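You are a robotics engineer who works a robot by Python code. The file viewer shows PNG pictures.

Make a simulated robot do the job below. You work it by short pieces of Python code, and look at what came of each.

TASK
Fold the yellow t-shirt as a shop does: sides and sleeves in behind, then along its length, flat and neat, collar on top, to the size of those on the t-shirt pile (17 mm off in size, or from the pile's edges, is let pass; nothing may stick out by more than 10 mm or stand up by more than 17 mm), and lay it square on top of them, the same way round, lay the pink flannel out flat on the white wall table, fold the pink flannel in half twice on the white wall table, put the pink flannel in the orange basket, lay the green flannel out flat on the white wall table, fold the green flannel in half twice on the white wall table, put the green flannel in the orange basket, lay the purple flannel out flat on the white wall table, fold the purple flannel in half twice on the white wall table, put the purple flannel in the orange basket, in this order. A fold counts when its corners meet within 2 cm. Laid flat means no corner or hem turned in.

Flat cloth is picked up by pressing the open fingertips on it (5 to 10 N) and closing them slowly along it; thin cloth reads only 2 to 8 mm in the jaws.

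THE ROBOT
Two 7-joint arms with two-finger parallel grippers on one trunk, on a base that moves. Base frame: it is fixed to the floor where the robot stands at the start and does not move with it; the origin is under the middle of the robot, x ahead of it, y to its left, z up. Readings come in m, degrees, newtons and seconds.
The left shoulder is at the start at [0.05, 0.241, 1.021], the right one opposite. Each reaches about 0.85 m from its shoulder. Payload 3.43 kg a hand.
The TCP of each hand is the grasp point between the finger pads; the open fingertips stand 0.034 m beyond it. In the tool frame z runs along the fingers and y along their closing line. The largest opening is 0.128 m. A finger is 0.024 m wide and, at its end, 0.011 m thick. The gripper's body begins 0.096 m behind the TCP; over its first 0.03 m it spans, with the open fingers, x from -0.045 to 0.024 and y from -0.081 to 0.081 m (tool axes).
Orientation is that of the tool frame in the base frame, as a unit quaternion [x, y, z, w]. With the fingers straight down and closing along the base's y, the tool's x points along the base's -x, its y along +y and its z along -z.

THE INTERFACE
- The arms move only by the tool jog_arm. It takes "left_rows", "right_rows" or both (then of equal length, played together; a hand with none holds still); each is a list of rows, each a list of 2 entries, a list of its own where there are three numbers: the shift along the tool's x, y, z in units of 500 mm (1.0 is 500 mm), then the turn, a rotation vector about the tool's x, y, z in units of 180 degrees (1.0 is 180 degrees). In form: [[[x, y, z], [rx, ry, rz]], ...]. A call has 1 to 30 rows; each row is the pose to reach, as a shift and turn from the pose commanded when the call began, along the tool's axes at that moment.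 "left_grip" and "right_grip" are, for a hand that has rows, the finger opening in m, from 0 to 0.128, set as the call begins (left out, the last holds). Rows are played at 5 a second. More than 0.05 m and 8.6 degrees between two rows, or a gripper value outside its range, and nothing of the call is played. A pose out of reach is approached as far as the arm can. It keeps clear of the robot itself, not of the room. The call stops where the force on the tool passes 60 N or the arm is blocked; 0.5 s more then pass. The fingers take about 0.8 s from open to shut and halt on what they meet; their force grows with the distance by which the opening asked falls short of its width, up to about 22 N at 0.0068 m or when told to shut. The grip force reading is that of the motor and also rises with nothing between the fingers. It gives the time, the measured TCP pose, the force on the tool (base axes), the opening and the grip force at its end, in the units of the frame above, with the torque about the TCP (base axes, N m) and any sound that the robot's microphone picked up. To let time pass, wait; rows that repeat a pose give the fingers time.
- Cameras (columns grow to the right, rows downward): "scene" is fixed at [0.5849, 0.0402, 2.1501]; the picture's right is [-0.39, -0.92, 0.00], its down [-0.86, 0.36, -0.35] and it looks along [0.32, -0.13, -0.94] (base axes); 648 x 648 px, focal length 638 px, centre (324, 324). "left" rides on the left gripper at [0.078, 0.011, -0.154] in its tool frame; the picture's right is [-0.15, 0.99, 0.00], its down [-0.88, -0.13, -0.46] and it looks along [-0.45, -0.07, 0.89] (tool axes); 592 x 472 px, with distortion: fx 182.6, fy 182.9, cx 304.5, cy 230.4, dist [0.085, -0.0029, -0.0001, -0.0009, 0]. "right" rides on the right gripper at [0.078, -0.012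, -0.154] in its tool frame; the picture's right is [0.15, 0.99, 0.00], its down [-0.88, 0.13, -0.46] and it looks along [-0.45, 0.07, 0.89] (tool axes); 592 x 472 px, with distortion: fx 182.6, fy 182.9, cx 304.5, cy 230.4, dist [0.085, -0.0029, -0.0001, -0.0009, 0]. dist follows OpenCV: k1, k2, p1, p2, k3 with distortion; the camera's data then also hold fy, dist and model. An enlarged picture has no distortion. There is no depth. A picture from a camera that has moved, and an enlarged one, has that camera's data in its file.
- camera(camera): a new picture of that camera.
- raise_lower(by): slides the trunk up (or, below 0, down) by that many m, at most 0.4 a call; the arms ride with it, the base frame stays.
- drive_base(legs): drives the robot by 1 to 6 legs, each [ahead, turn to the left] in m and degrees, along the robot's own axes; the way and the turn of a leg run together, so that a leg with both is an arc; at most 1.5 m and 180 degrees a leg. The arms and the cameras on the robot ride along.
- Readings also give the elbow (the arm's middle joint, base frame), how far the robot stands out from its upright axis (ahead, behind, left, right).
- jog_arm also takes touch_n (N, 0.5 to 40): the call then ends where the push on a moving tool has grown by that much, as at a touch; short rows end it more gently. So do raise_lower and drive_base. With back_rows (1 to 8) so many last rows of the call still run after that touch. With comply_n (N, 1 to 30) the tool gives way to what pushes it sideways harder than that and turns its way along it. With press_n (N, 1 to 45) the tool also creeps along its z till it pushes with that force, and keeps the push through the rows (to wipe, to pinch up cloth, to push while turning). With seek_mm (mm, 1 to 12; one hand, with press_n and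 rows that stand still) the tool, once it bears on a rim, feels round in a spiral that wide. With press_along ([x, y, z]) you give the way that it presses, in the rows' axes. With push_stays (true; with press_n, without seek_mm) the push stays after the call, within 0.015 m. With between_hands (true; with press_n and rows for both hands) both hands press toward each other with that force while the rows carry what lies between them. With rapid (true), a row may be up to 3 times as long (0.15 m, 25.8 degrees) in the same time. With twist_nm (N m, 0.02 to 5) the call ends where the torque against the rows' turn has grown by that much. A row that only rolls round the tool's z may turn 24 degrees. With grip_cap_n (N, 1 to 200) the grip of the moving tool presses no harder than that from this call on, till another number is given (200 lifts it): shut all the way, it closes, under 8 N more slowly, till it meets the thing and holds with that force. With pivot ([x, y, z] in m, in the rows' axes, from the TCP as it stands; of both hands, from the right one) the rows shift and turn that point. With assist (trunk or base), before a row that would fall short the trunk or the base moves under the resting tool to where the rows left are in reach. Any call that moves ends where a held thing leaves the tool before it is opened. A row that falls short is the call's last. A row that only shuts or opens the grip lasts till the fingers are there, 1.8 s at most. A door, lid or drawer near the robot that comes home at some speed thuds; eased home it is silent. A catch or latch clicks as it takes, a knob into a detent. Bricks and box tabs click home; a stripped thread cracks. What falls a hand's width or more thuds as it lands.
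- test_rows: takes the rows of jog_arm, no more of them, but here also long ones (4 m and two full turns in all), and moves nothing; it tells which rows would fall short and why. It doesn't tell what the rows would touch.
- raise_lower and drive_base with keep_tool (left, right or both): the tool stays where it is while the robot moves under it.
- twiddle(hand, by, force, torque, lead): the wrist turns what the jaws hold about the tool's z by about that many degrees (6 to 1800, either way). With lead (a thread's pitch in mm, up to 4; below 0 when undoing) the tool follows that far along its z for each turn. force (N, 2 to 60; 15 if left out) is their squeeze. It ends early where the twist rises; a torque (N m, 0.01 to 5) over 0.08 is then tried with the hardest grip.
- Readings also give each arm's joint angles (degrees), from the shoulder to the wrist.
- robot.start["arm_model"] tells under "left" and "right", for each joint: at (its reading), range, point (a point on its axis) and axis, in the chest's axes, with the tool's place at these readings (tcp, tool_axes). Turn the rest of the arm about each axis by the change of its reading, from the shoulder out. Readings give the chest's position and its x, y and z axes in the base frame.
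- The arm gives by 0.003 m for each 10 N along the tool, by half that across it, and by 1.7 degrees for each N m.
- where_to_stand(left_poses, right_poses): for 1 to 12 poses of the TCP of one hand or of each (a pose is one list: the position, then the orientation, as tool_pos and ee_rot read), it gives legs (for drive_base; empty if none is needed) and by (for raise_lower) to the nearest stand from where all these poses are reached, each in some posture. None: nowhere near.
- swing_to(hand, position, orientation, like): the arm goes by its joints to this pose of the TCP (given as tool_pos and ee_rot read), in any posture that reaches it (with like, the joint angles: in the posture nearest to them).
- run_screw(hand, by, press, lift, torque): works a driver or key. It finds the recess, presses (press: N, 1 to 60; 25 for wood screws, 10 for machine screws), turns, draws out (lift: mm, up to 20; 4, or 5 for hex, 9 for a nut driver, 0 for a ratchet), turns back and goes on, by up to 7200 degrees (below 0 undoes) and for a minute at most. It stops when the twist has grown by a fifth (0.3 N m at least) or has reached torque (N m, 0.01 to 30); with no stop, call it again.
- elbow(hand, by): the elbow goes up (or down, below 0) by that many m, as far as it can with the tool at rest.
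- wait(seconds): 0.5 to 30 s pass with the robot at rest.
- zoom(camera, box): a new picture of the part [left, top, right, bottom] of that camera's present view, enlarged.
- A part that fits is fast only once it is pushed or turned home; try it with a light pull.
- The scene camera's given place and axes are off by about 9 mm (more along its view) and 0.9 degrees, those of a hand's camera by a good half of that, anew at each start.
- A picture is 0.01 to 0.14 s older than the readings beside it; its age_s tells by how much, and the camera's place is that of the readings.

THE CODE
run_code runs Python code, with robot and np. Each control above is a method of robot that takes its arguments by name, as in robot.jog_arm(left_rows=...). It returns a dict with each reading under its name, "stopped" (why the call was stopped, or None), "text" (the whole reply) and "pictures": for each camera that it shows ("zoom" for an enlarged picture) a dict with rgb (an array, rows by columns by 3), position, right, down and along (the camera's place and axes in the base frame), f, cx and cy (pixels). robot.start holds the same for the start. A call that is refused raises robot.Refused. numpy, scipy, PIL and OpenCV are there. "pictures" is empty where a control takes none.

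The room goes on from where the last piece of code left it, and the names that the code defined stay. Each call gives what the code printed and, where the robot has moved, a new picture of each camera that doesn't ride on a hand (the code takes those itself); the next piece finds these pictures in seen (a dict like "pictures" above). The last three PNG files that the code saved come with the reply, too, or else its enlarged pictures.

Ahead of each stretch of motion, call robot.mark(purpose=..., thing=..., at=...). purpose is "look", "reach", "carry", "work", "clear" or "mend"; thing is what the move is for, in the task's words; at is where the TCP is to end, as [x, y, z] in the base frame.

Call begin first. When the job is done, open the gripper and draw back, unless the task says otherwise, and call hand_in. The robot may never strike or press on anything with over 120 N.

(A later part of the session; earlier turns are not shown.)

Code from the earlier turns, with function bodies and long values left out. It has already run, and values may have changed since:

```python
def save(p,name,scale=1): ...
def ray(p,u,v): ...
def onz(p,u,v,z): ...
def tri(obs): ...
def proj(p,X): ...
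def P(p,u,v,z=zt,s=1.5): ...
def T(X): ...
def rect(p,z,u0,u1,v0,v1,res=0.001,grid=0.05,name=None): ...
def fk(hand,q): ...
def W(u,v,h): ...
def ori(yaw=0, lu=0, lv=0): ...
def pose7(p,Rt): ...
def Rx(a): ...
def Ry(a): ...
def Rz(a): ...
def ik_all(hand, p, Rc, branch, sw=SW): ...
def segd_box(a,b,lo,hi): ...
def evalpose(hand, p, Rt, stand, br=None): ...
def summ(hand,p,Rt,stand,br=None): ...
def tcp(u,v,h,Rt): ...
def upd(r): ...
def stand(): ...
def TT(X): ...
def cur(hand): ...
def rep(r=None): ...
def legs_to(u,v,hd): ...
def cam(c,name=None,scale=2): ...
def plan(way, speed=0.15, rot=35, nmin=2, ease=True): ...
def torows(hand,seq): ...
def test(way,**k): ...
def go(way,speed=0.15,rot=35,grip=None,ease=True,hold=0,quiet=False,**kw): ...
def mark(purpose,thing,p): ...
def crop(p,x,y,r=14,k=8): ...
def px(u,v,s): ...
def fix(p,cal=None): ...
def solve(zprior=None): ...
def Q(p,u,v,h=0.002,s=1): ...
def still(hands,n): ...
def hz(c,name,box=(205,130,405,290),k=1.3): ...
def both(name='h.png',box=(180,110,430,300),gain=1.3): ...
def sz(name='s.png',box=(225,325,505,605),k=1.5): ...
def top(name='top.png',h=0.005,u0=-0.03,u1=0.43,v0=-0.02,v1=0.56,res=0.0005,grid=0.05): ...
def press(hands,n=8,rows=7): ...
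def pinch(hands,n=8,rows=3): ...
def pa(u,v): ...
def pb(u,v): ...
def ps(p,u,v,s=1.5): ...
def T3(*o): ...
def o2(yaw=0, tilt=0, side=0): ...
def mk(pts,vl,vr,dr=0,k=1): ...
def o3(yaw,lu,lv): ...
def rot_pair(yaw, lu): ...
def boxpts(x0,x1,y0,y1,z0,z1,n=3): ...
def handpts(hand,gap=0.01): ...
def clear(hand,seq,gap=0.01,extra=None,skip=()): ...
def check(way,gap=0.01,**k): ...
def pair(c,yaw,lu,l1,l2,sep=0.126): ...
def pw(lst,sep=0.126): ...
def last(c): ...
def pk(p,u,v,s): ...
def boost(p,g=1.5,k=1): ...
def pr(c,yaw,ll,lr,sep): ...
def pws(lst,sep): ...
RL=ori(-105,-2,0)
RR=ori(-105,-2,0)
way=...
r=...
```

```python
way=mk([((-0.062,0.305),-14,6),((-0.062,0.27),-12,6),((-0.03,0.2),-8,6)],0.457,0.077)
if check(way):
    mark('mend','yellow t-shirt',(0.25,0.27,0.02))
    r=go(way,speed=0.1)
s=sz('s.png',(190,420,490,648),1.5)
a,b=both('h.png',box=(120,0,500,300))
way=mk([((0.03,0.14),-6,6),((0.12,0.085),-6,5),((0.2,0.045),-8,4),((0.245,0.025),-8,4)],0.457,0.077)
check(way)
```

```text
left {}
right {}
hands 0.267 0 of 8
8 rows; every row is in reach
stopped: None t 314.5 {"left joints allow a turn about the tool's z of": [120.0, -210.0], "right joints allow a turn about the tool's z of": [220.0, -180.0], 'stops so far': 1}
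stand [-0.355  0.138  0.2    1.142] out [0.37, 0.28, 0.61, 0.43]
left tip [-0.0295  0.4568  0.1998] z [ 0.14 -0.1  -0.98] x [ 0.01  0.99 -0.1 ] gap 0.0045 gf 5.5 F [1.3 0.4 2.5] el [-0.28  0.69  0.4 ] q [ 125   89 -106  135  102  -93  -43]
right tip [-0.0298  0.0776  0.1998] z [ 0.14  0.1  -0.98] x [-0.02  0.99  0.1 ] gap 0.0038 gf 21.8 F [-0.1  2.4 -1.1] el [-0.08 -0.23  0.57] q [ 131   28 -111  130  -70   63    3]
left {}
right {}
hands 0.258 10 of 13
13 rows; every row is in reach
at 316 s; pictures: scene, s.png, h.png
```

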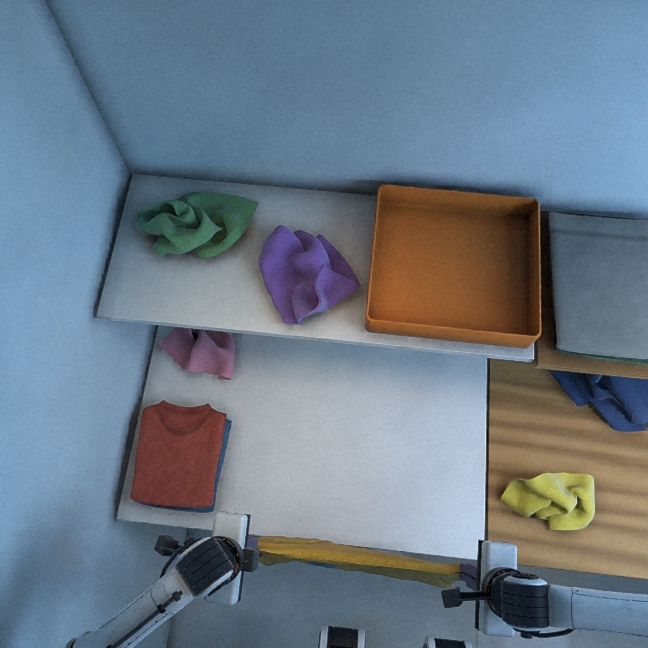

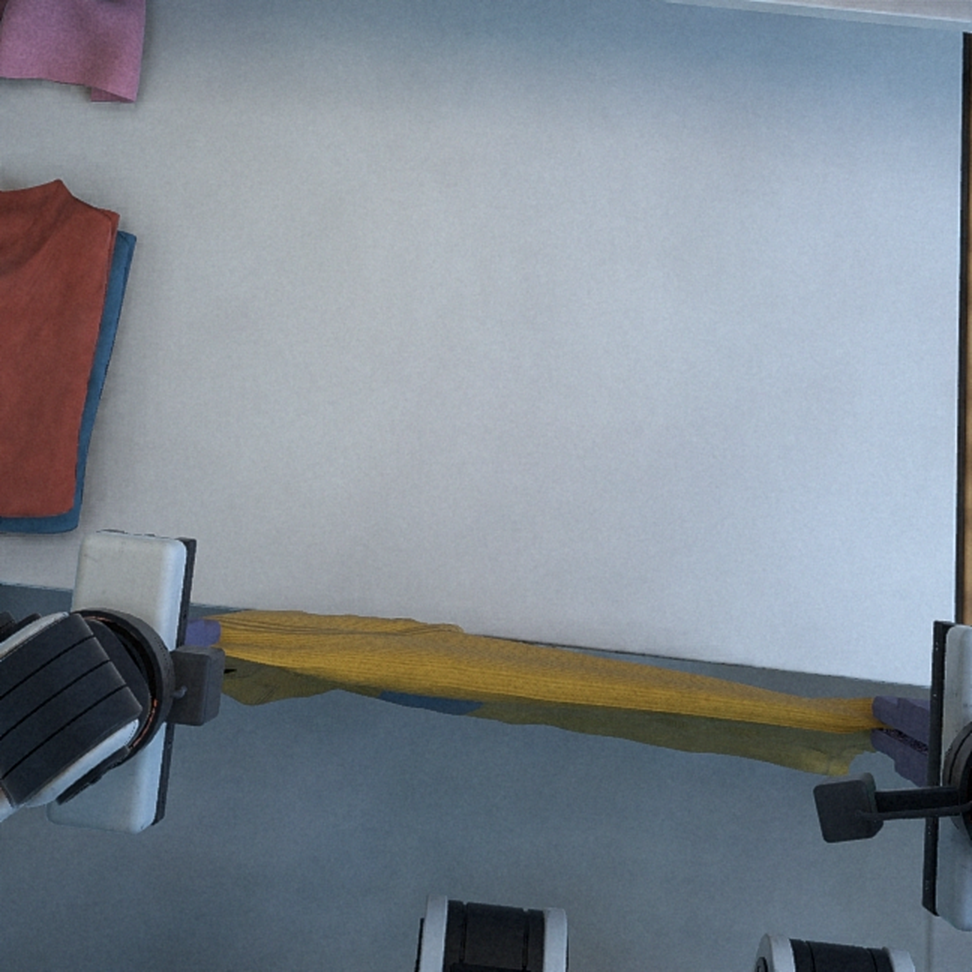

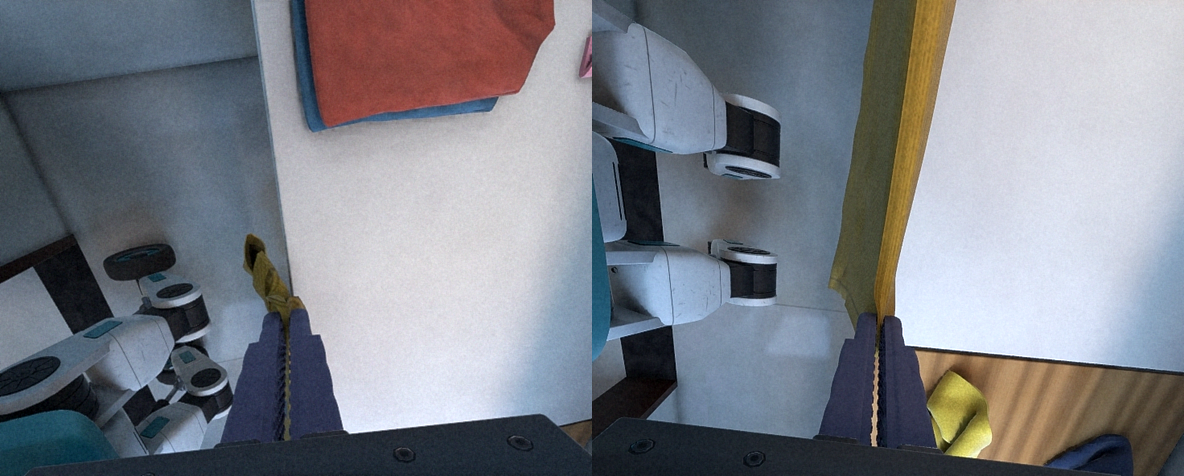

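```python
way=mk([((0.03,0.14),-6,6),((0.12,0.085),-6,5),((0.2,0.045),-8,4),((0.24,0.024),-8,4)],0.457,0.077)
r=go(way,speed=0.12)
r=go(mk([((0.25,0.026),-8,4)],0.457,0.077),speed=0.02,grip={'left':0.042,'right':0.042},hold=2,quiet=True)
way={'left':[((0.245,0.462,0.06),ori(-90,-8,4)),((0.17,0.50,0.09),ori(-90,-4,14))],'right':[((0.245,0.072,0.06),ori(-90,-8,-4)),((0.16,0.045,0.09),ori(-90,-4,-8))]}
if check(way,gap=0.042):
    mark('mend','yellow t-shirt',(0.09,0.27,0.005))
    r=go(way,speed=0.15)
a,b=both('h.png',box=(120,60,500,330))
p,_=top('top.png',0.005,-0.06,0.36,0.0,0.56,res=0.0005)
```

```text
stopped: None t 319.8 {"left joints allow a turn about the tool's z of": [100.0, -240.0], "right joints allow a turn about the tool's z of": [220.0, -130.0], 'stops so far': 1}
stand [-0.355  0.138  0.2    1.143] out [0.64, 0.28, 0.51, 0.35]
left tip [0.2392 0.4568 0.0234] z [ 0.13 -0.08 -0.99] x [ 0.01  1.   -0.08] gap 0.0045 gf 4.8 F [0.8 1.  3.2] el [-0.06  0.57  0.39] q [  92   43 -113   69  101  -62  -67]
right tip [0.2394 0.0764 0.0235] z [ 0.13  0.07 -0.99] x [-0.01  1.    0.07] gap 0.0038 gf 21.6 F [ 0.3  3.7 -0.8] el [ 0.01 -0.14  0.4 ] q [  95   10 -120   63  -75   59  -40]
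left {}
right {}
hands 0.258 0 of 7
7 rows; every row is in reach
stopped: None t 323.7 {"left joints allow a turn about the tool's z of": [90.0, -250.0], "right joints allow a turn about the tool's z of": [220.0, -140.0], 'stops so far': 1}
stand [-0.355  0.138  0.2    1.142] out [0.58, 0.28, 0.56, 0.43]
left tip [0.1701 0.5006 0.0907] z [ 0.07 -0.24 -0.97] x [ 0.02  0.97 -0.24] gap 0.0416 gf 0.2 F [4.3 1.7 3.5] el [-0.14  0.64  0.4 ] q [  99   60 -110   80  109  -71  -76]
right tip [0.1599 0.0449 0.0905] z [ 0.07  0.14 -0.99] x [-0.01  0.99  0.14] gap 0.0418 gf 0.1 F [-0.4  0.8 -0.1] el [-0.03 -0.22  0.46] q [ 107   25 -119   90  -73   60  -33]
at 324 s; pictures: scene, h.png, top.png
```

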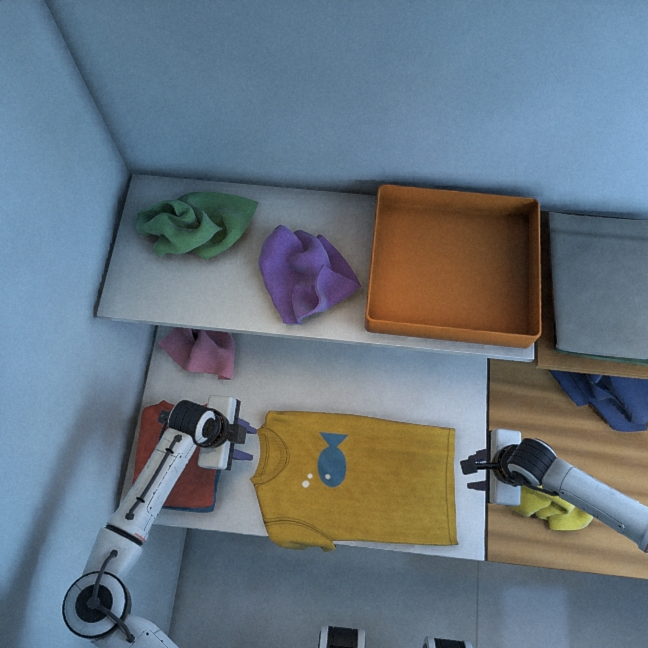

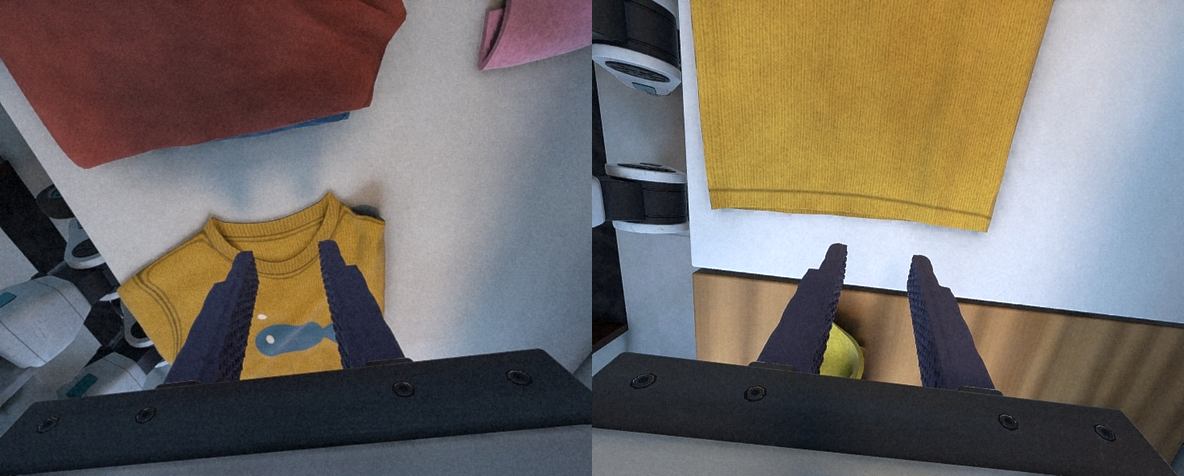

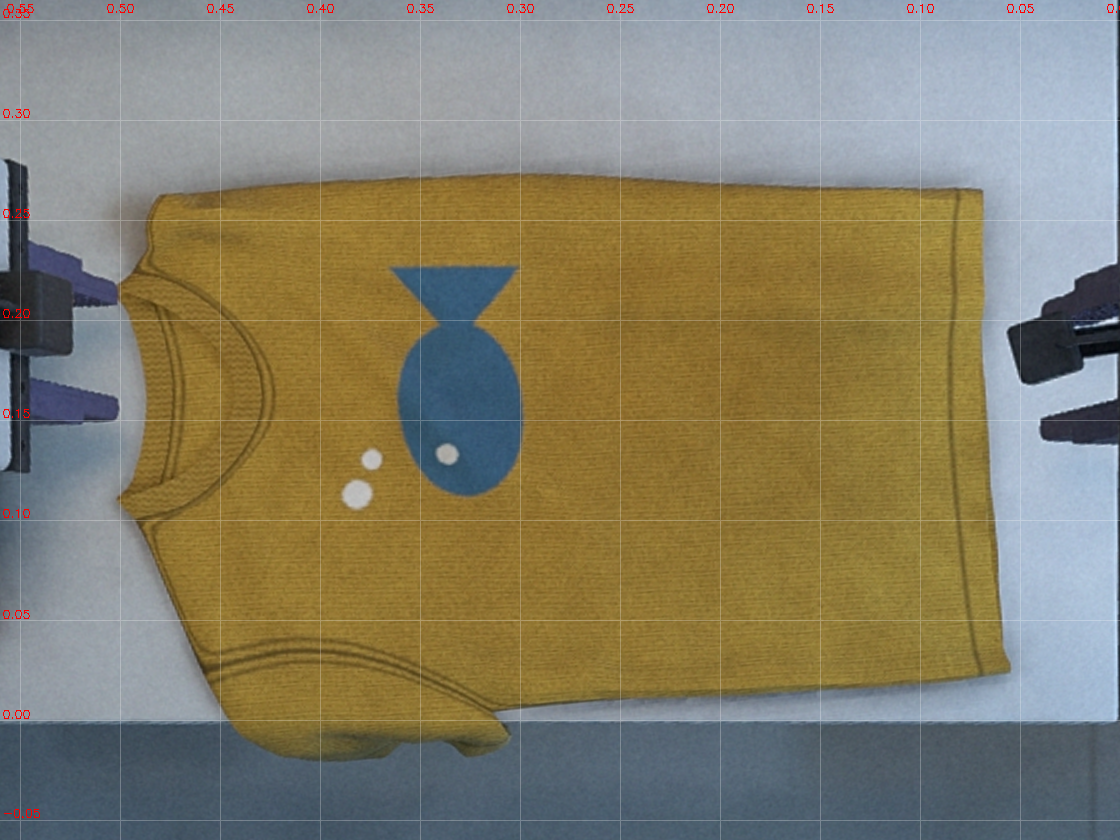

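```python
R_=ori(-86,0,0)
way={'left':[((0.10,0.475,0.05),ori(-87,-1,5)),((0.0785,0.465,0.012),R_)],'right':[((0.115,0.07,0.05),ori(-87,-1,-3)),((0.104,0.079,0.012),R_)]}
if check(way,gap=0.042):
    mark('reach','yellow t-shirt',(0.09,0.27,0.005))
    r=go(way,speed=0.12,quiet=True)
    r=press(['left','right'],8,6)
a,b=both('h.png',box=(200,120,420,300))
```

```text
left {}
right {}
hands 0.236 6 of 7
7 rows; every row is in reach
stopped: None t 327.2 {'left_mean force': [2.71, 1.16, 3.31], 'right_mean force': [-0.42, 1.73, 3.96], "left joints allow a turn about the tool's z of": [130.0, -210.0], "right joints allow a turn about the tool's z of": [200.0, -150.0], 'stops so far': 1}
stand [-0.355  0.138  0.2    1.143] out [0.52, 0.28, 0.57, 0.36]
left tip [0.0788 0.4645 0.0056] z [ 0. -0. -1.] x [-0.07  1.   -0.  ] gap 0.0416 gf 0.2 F [1.6 1.9 4.6] el [-0.14  0.64  0.39] q [  96   61 -118  104   88  -67  -43]
right tip [0.1043 0.0792 0.0051] z [ 0.  0. -1.] x [-0.07  1.    0.  ] gap 0.0418 gf 0.2 F [-2.5  1.2  5.8] el [-0.   -0.16  0.42] q [ 100   13 -123   90  -79   59  -23]
at 327 s; pictures: scene, h.png
```

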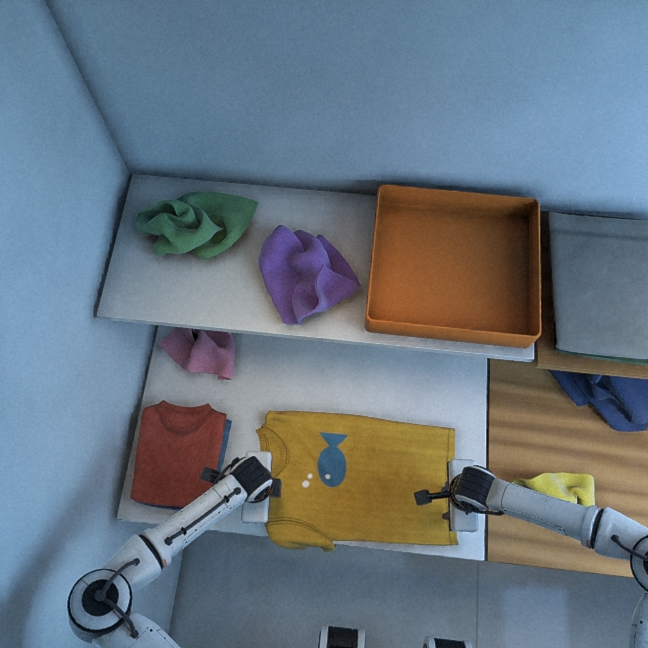

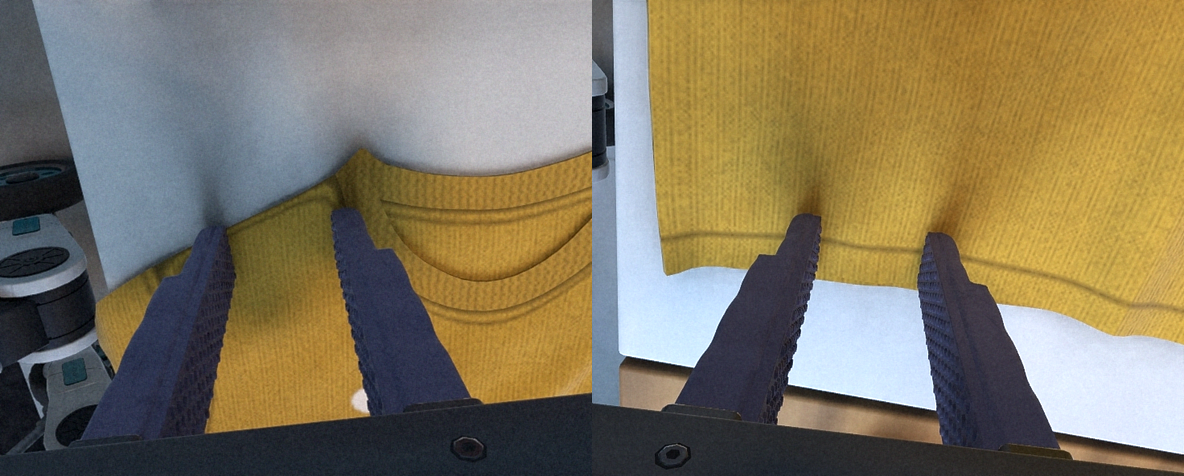

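```python
r=pinch(['left','right'],8,3)
a,b=both('h.png',box=(200,120,420,300))
```

```text
stopped: None t 332.7 {'left_mean force': [2.59, 2.12, 7.86], 'right_mean force': [1.09, 1.68, 7.64], "left joints allow a turn about the tool's z of": [130.0, -210.0], "right joints allow a turn about the tool's z of": [200.0, -150.0], 'stops so far': 1}
stand [-0.355  0.138  0.2    1.143] out [0.52, 0.28, 0.57, 0.37]
left tip [0.0791 0.4644 0.0052] z [ 0.  0. -1.] x [-0.07  1.    0.  ] gap 0.0049 gf 4.5 F [1.3 3.2 7.8] el [-0.13  0.64  0.39] q [  96   60 -118  104   87  -67  -43]
right tip [0.105  0.0794 0.0051] z [ 0.01  0.   -1.  ] x [-0.07  1.    0.  ] gap 0.005 gf 5.5 F [0.1 1.9 7.6] el [ 0.   -0.16  0.42] q [  99   14 -123   90  -80   59  -23]
at 333 s; pictures: scene, h.png
```

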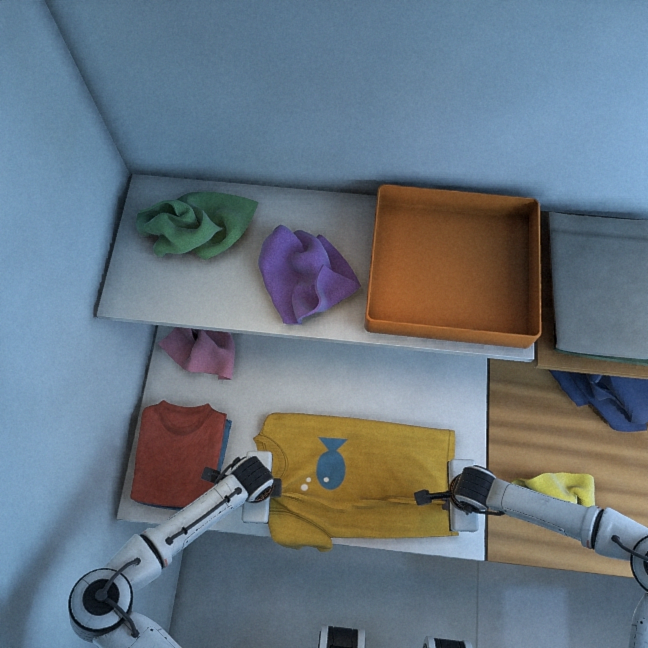

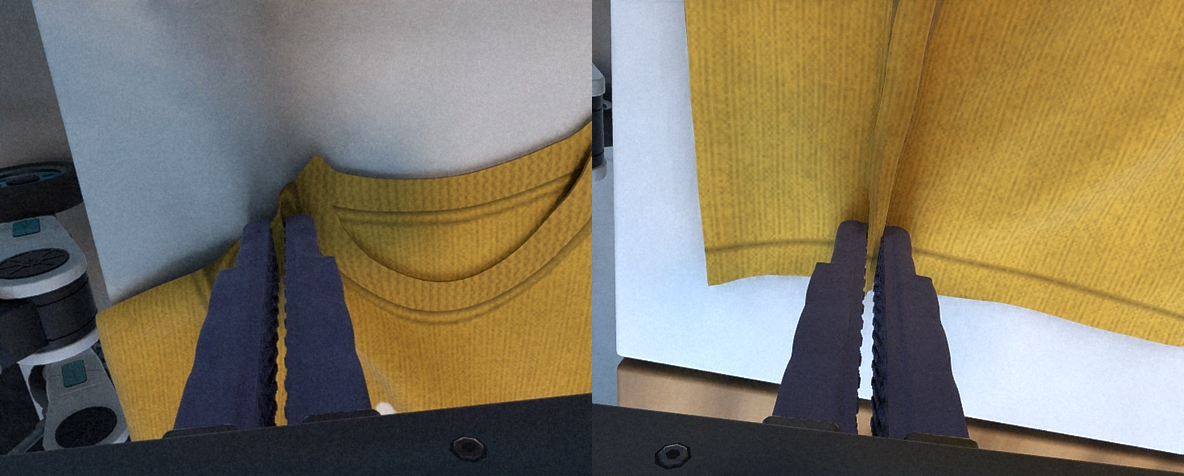

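```python
VL,VR=0.462,0.073
w=mk([((0.075,0.1),-4,3),((0.05,0.24),-12,6),((0.0,0.345),-18,8),((-0.025,0.365),-20,8)],VL,VR)
w['right'][0]=((0.09,0.076,0.1),ori(-88,-4,-3));w['left'][0]=((0.075,0.463,0.1),ori(-88,-4,3))
if check(w):
    mark('work','yellow t-shirt',(0.05,0.27,0.03))
    r=go(w,speed=0.16,hold=3)
a,b=both('h.png',box=(120,0,500,300))
s=sz('s.png',(190,420,510,648),1.5)
```

```text
left {}
right {}
hands 0.237 0 of 16
16 rows; every row is in reach
stopped: None t 336.4 {'left_mean force': [2.86, 0.49, 0.29], 'right_mean force': [-1.1, 1.94, -0.55], "left joints allow a turn about the tool's z of": [130.0, -210.0], "right joints allow a turn about the tool's z of": [190.0, -180.0], 'stops so far': 1}
stand [-0.355  0.138  0.2    1.142] out [0.35, 0.28, 0.61, 0.46]
left tip [-0.024   0.4628  0.3626] z [ 0.33 -0.14 -0.93] x [ 0.04  0.99 -0.13] gap 0.0045 gf 3.5 F [2.5 1.3 0.1] el [-0.26  0.68  0.43] q [ 135   83  -84  124  117 -108  -42]
right tip [-0.0237  0.0737  0.361 ] z [ 0.33  0.14 -0.93] x [-0.05  0.99  0.13] gap 0.0047 gf 4.9 F [-1.2  1.6 -0.3] el [-0.15 -0.26  0.6 ] q [146  34 -96 122 -56  79  -4]
at 338 s; pictures: scene, h.png, s.png
```

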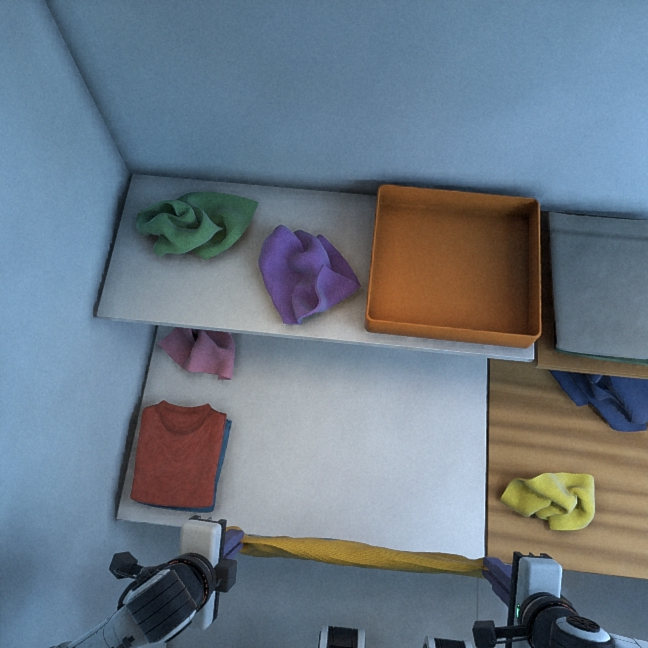

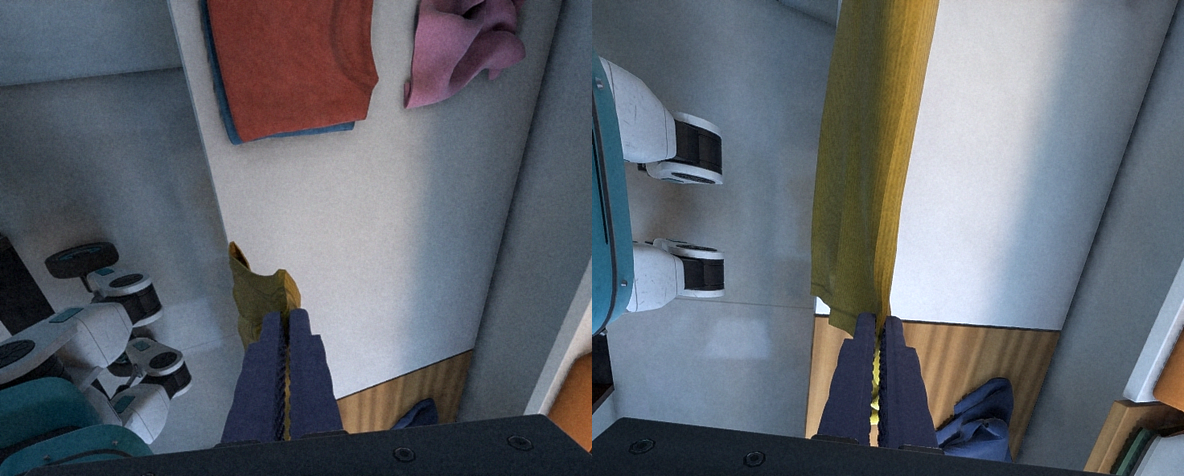

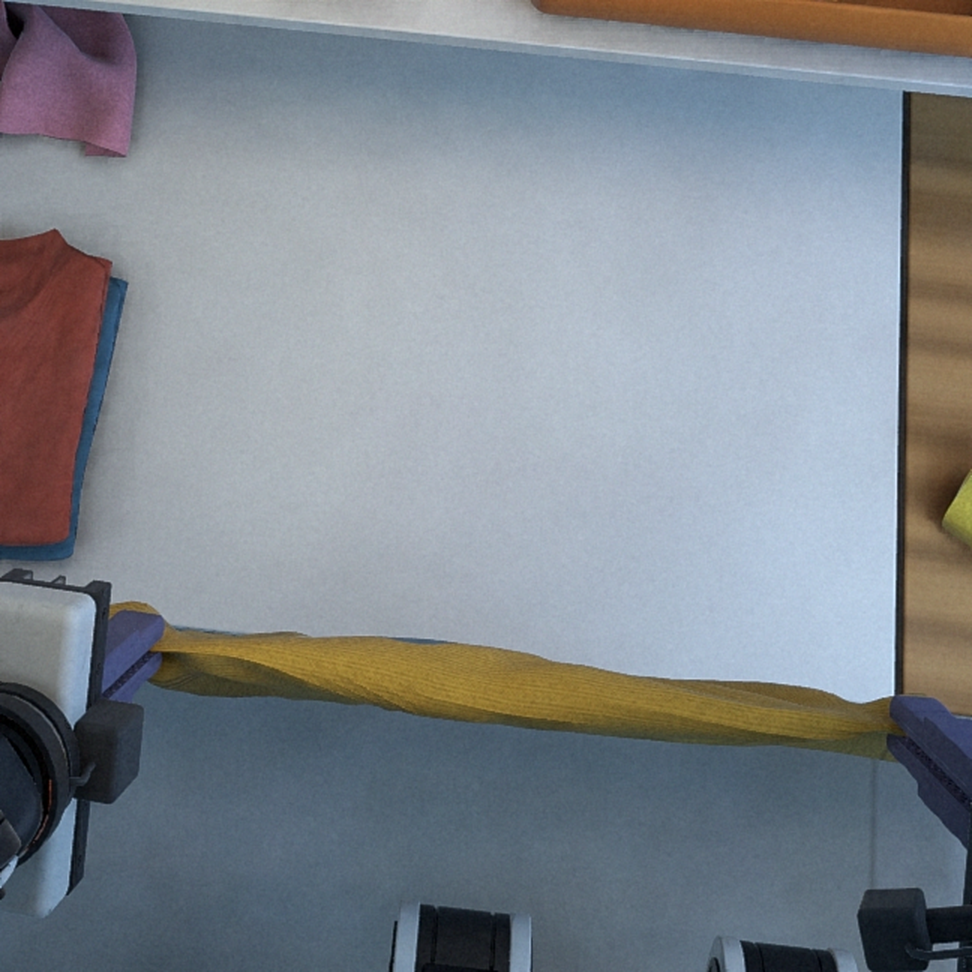

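```python
w=mk([((-0.033,0.31),-16,8),((-0.018,0.235),-10,8),((0.05,0.205),-8,8),((0.145,0.19),-14,8),((0.222,0.17),-22,8)],VL,VR)
if check(w):
    r=go(w,speed=0.12,hold=1)
a,b=both('h.png',box=(100,40,480,330))
p,_=top('top.png',0.005,-0.06,0.33,0.0,0.56,res=0.0005)
```

```text
left {}
right {}
hands 0.291 0 of 15
15 rows; every row is in reach
stopped: None t 342.7 {"left joints allow a turn about the tool's z of": [110.0, -230.0], "right joints allow a turn about the tool's z of": [200.0, -150.0], 'stops so far': 1}
stand [-0.355  0.138  0.2    1.143] out [0.59, 0.28, 0.57, 0.42]
left tip [0.2227 0.4613 0.1707] z [ 0.37 -0.15 -0.92] x [ 0.06  0.99 -0.13] gap 0.0045 gf 4.0 F [1.1 2.1 1.1] el [-0.14  0.64  0.43] q [ 108   61 -109   94   94  -64  -60]
right tip [0.2223 0.0723 0.1699] z [ 0.37  0.14 -0.92] x [-0.05  0.99  0.13] gap 0.0047 gf 4.9 F [-2.1  2.8  0.3] el [-0.03 -0.21  0.5 ] q [ 115   23 -118   93  -85   56  -23]
at 343 s; pictures: scene, h.png, top.png
```

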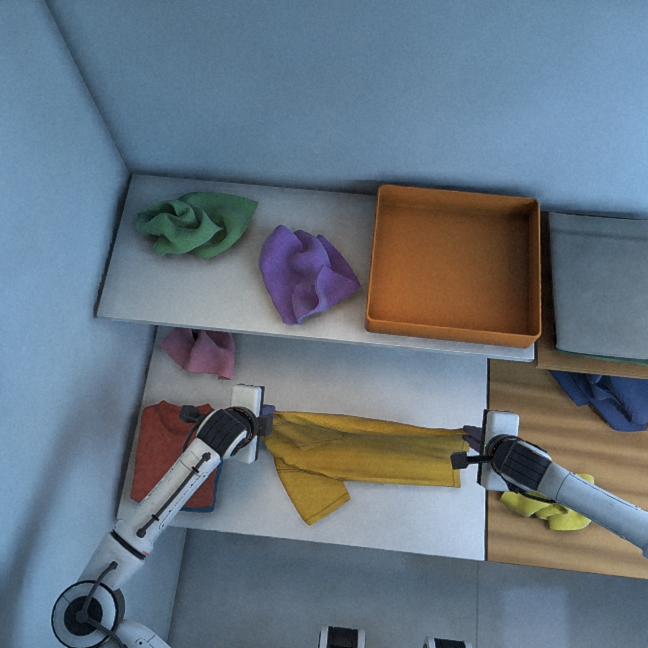

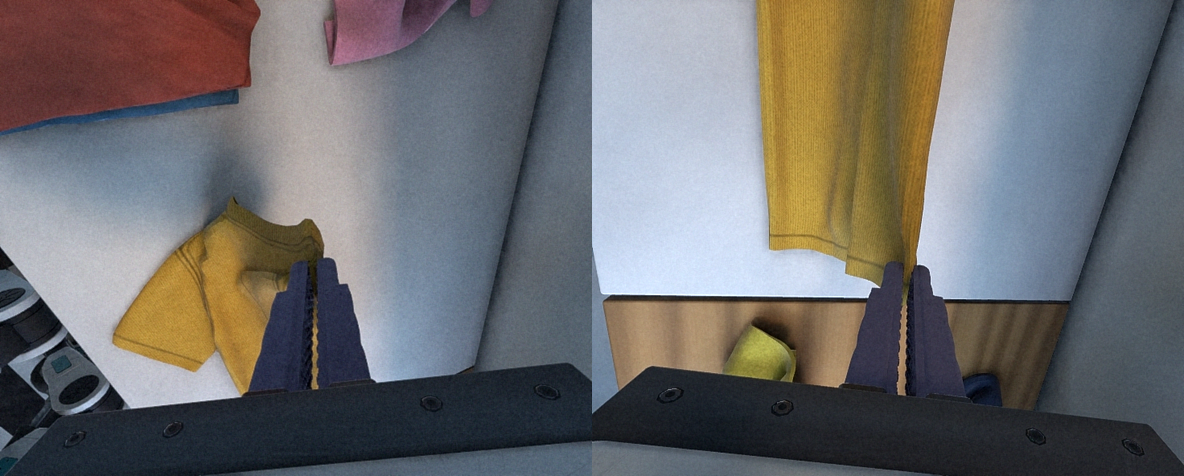

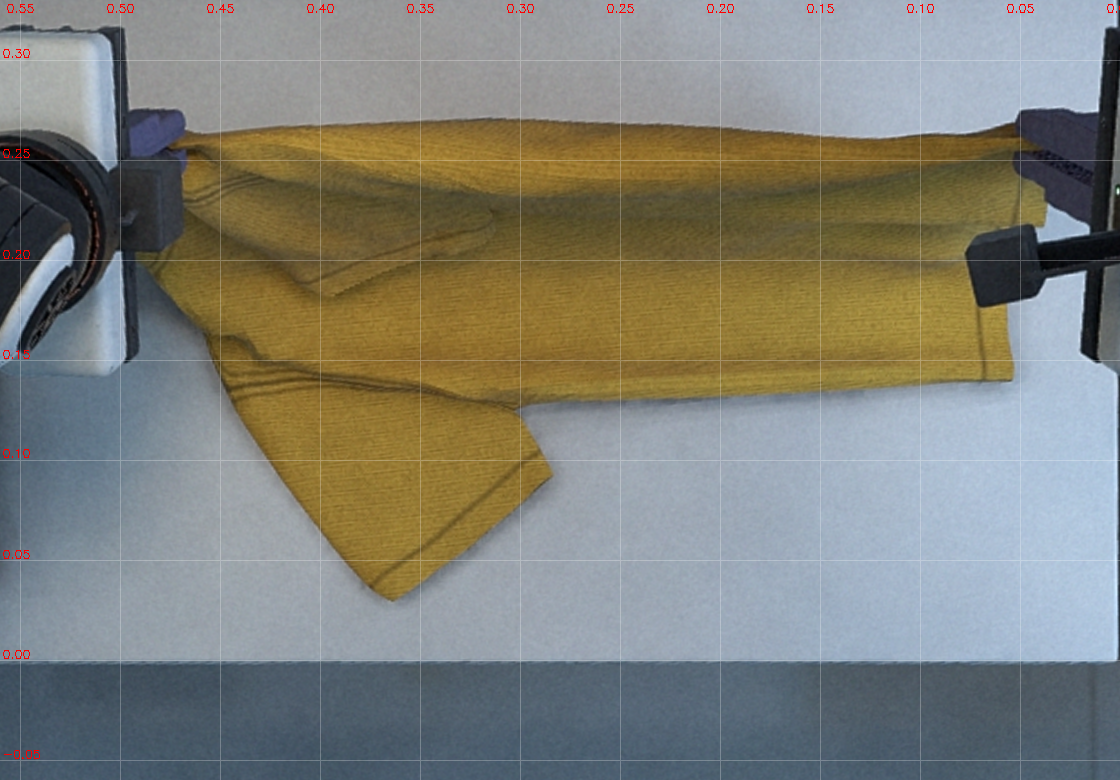

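```python
w=mk([((0.2,0.158),-20,8),((0.172,0.13),-16,8),((0.132,0.09),-12,7),((0.097,0.06),-8,6),((0.068,0.045),-6,6)],VL,VR)
if check(w):
    r=go(w,speed=0.08,hold=1)
a,b=both('h.png',box=(140,60,480,330))
p,_=top('top.png',0.012,-0.06,0.28,0.0,0.56,res=0.0005)
```

```text
left {}
right {}
hands 0.28 7 of 9
9 rows; every row is in reach
stopped: None t 346.6 {"left joints allow a turn about the tool's z of": [120.0, -220.0], "right joints allow a turn about the tool's z of": [180.0, -160.0], 'stops so far': 1}
stand [-0.355  0.138  0.2    1.143] out [0.47, 0.28, 0.6, 0.41]
left tip [0.0682 0.4609 0.0447] z [ 0.11 -0.1  -0.99] x [ 0.01  0.99 -0.1 ] gap 0.0045 gf 3.7 F [3.  0.9 3.6] el [-0.19  0.66  0.4 ] q [ 101   71 -116  113   87  -65  -49]
right tip [0.0679 0.0733 0.0456] z [ 0.1   0.1  -0.99] x [-0.01  1.    0.1 ] gap 0.0047 gf 4.6 F [0.5 2.6 0.5] el [-0.02 -0.21  0.46] q [ 108   22 -124  110  -89   53   -6]
at 347 s; pictures: scene, h.png, top.png
```

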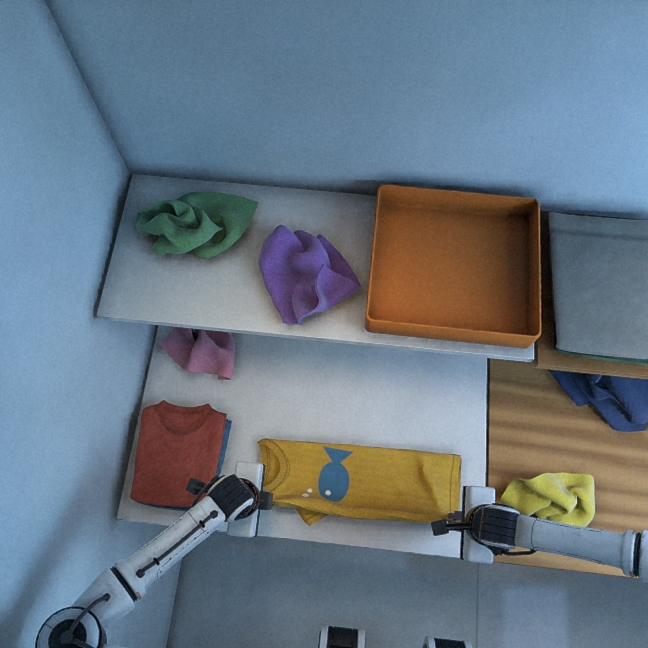

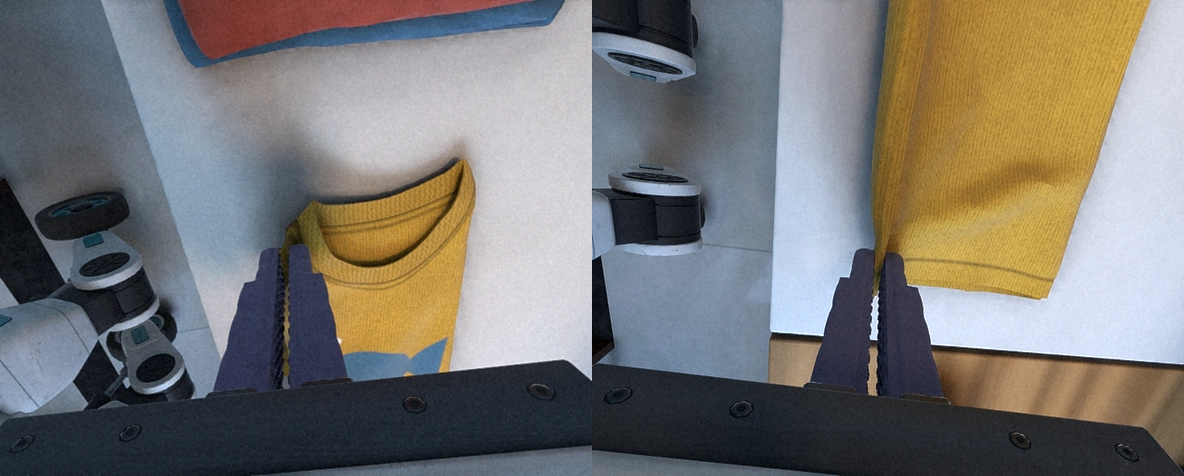

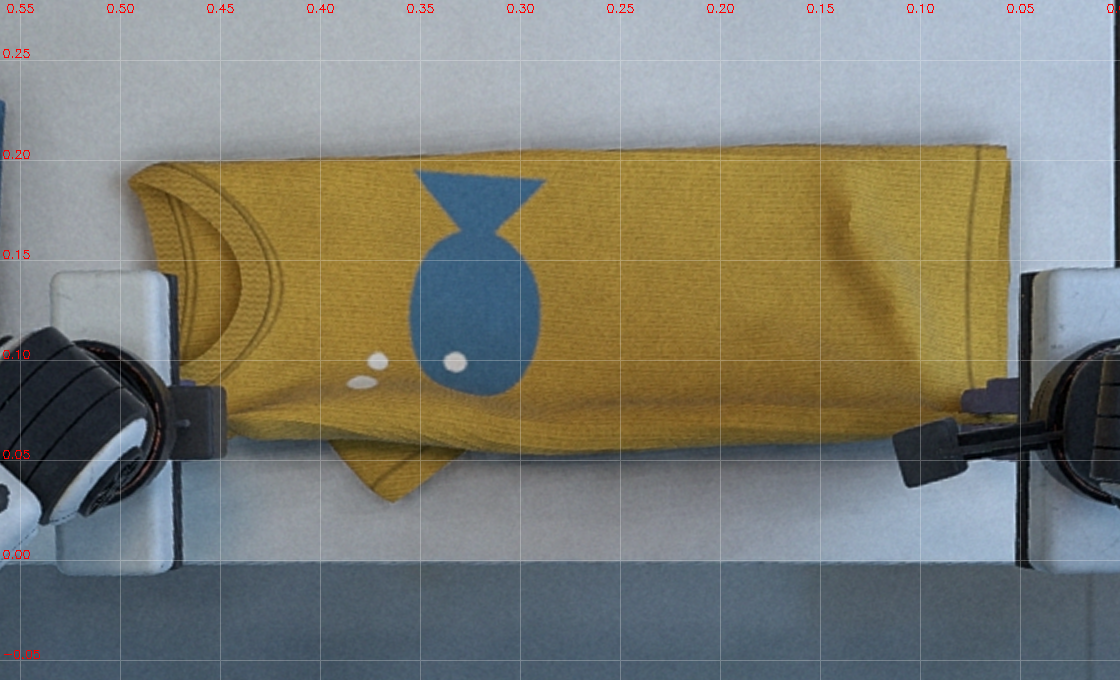

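```python
w={'left':[((0.038,VL,0.046),ori(-90,-6,6))],'right':[((0.046,VR,0.046),ori(-90,-6,-6))]}
r=go(w,speed=0.04,hold=1)
a,b=both('h.png',box=(140,60,480,330))
p,_=top('top.png',0.012,-0.06,0.28,0.0,0.56,res=0.0005)
```

```text
stopped: None t 348.2 {"left joints allow a turn about the tool's z of": [120.0, -220.0], "right joints allow a turn about the tool's z of": [170.0, -170.0], 'stops so far': 1}
stand [-0.355  0.138  0.2    1.143] out [0.45, 0.28, 0.6, 0.42]
left tip [0.0382 0.4618 0.0458] z [ 0.11 -0.1  -0.99] x [ 0.01  0.99 -0.1 ] gap 0.0045 gf 3.7 F [3.8 2.6 1. ] el [-0.21  0.67  0.39] q [ 101   76 -116  120   84  -66  -47]
right tip [0.0467 0.0732 0.0458] z [ 0.11  0.11 -0.99] x [-0.01  0.99  0.11] gap 0.0047 gf 5.0 F [-0.6  2.4  0.4] el [-0.02 -0.21  0.47] q [ 108   23 -124  115  -92   53   -1]
at 349 s; pictures: scene, h.png, top.png
```

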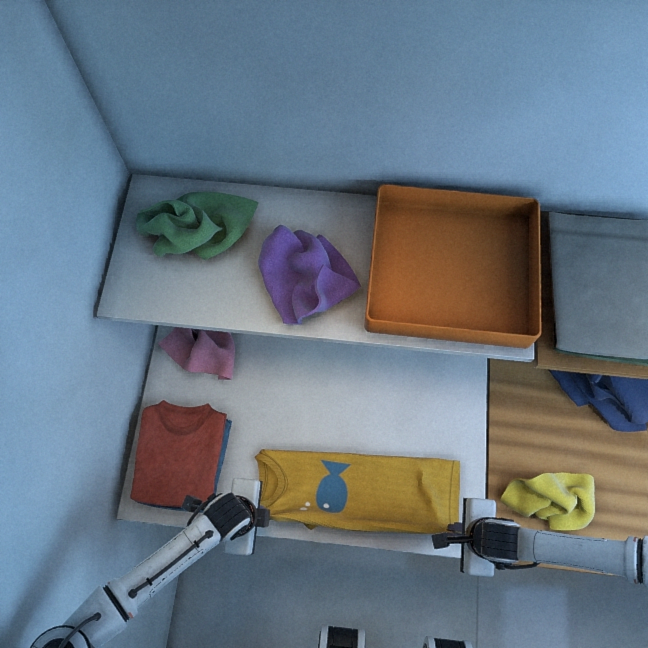

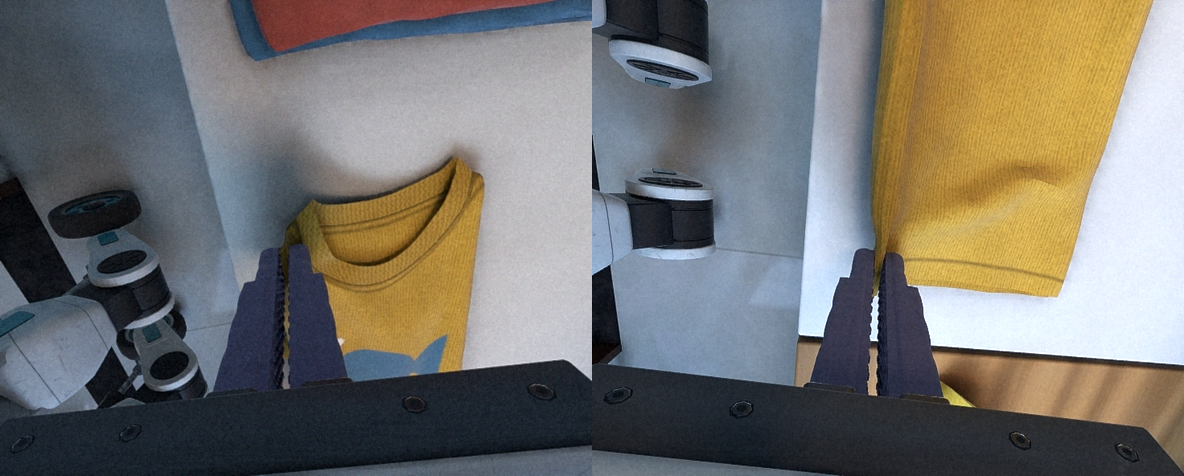

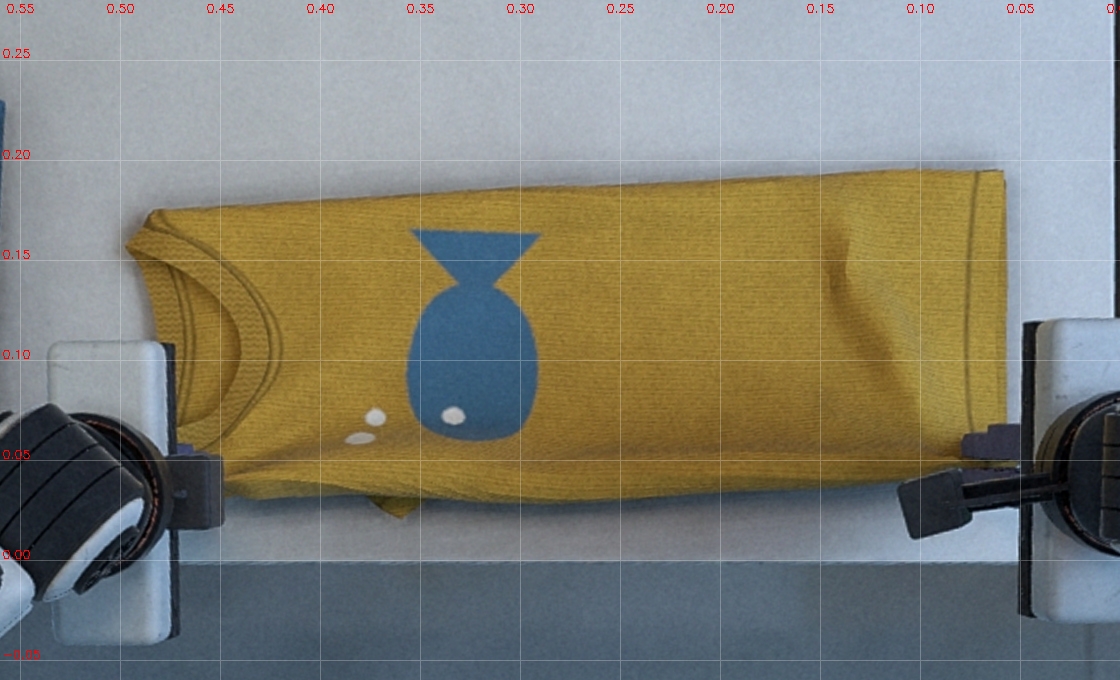

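```python
w={'left':[((0.027,VL,0.029),ori(-90,-6,6))],'right':[((0.04,VR,0.028),ori(-90,-6,-6))]}
r=go(w,speed=0.04,quiet=True)
w={'left':[((0.017,VL,0.031),ori(-90,-6,6))],'right':[((0.03,VR,0.03),ori(-90,-6,-6))]}
mark('clear','yellow t-shirt',(0.02,0.27,0.1))
r=go(w,speed=0.02,grip={'left':0.042,'right':0.042},hold=2,quiet=True)
w={'left':[((0.008,VL+0.003,0.065),ori(-90,-6,8)),((0.0,0.49,0.11),ori(-75,-8,12))],'right':[((0.02,VR-0.003,0.065),ori(-90,-6,-8)),((0.05,0.04,0.11),ori(-75,-4,-8))]}
if check(w,gap=0.042): r=go(w,speed=0.12)
a,b=both('h.png',box=(140,40,520,330))
p,_=top('top.png',0.012,-0.06,0.28,0.0,0.56,res=0.0005)
```

```text
left {}
right {}
hands 0.28 0 of 6
6 rows; every row is in reach
stopped: None t 353.6 {"left joints allow a turn about the tool's z of": [120.0, -210.0], "right joints allow a turn about the tool's z of": [210.0, -140.0], 'stops so far': 1}
stand [-0.355  0.138  0.2    1.143] out [0.46, 0.28, 0.61, 0.47]
left tip [0.0001 0.4906 0.1099] z [ 0.14 -0.21 -0.97] x [-0.22  0.95 -0.24] gap 0.0425 gf 0.2 F [1.8 2.1 1.4] el [-0.3   0.69  0.38] q [ 106   94 -108  125   94  -76  -45]
right tip [0.0497 0.0404 0.1103] z [ 0.06  0.14 -0.99] x [-0.27  0.96  0.12] gap 0.0418 gf 0.2 F [-0.1  1.3  1.4] el [-0.06 -0.26  0.49] q [ 115   34 -120  117  -80   59  -29]
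at 354 s; pictures: scene, h.png, top.png
```

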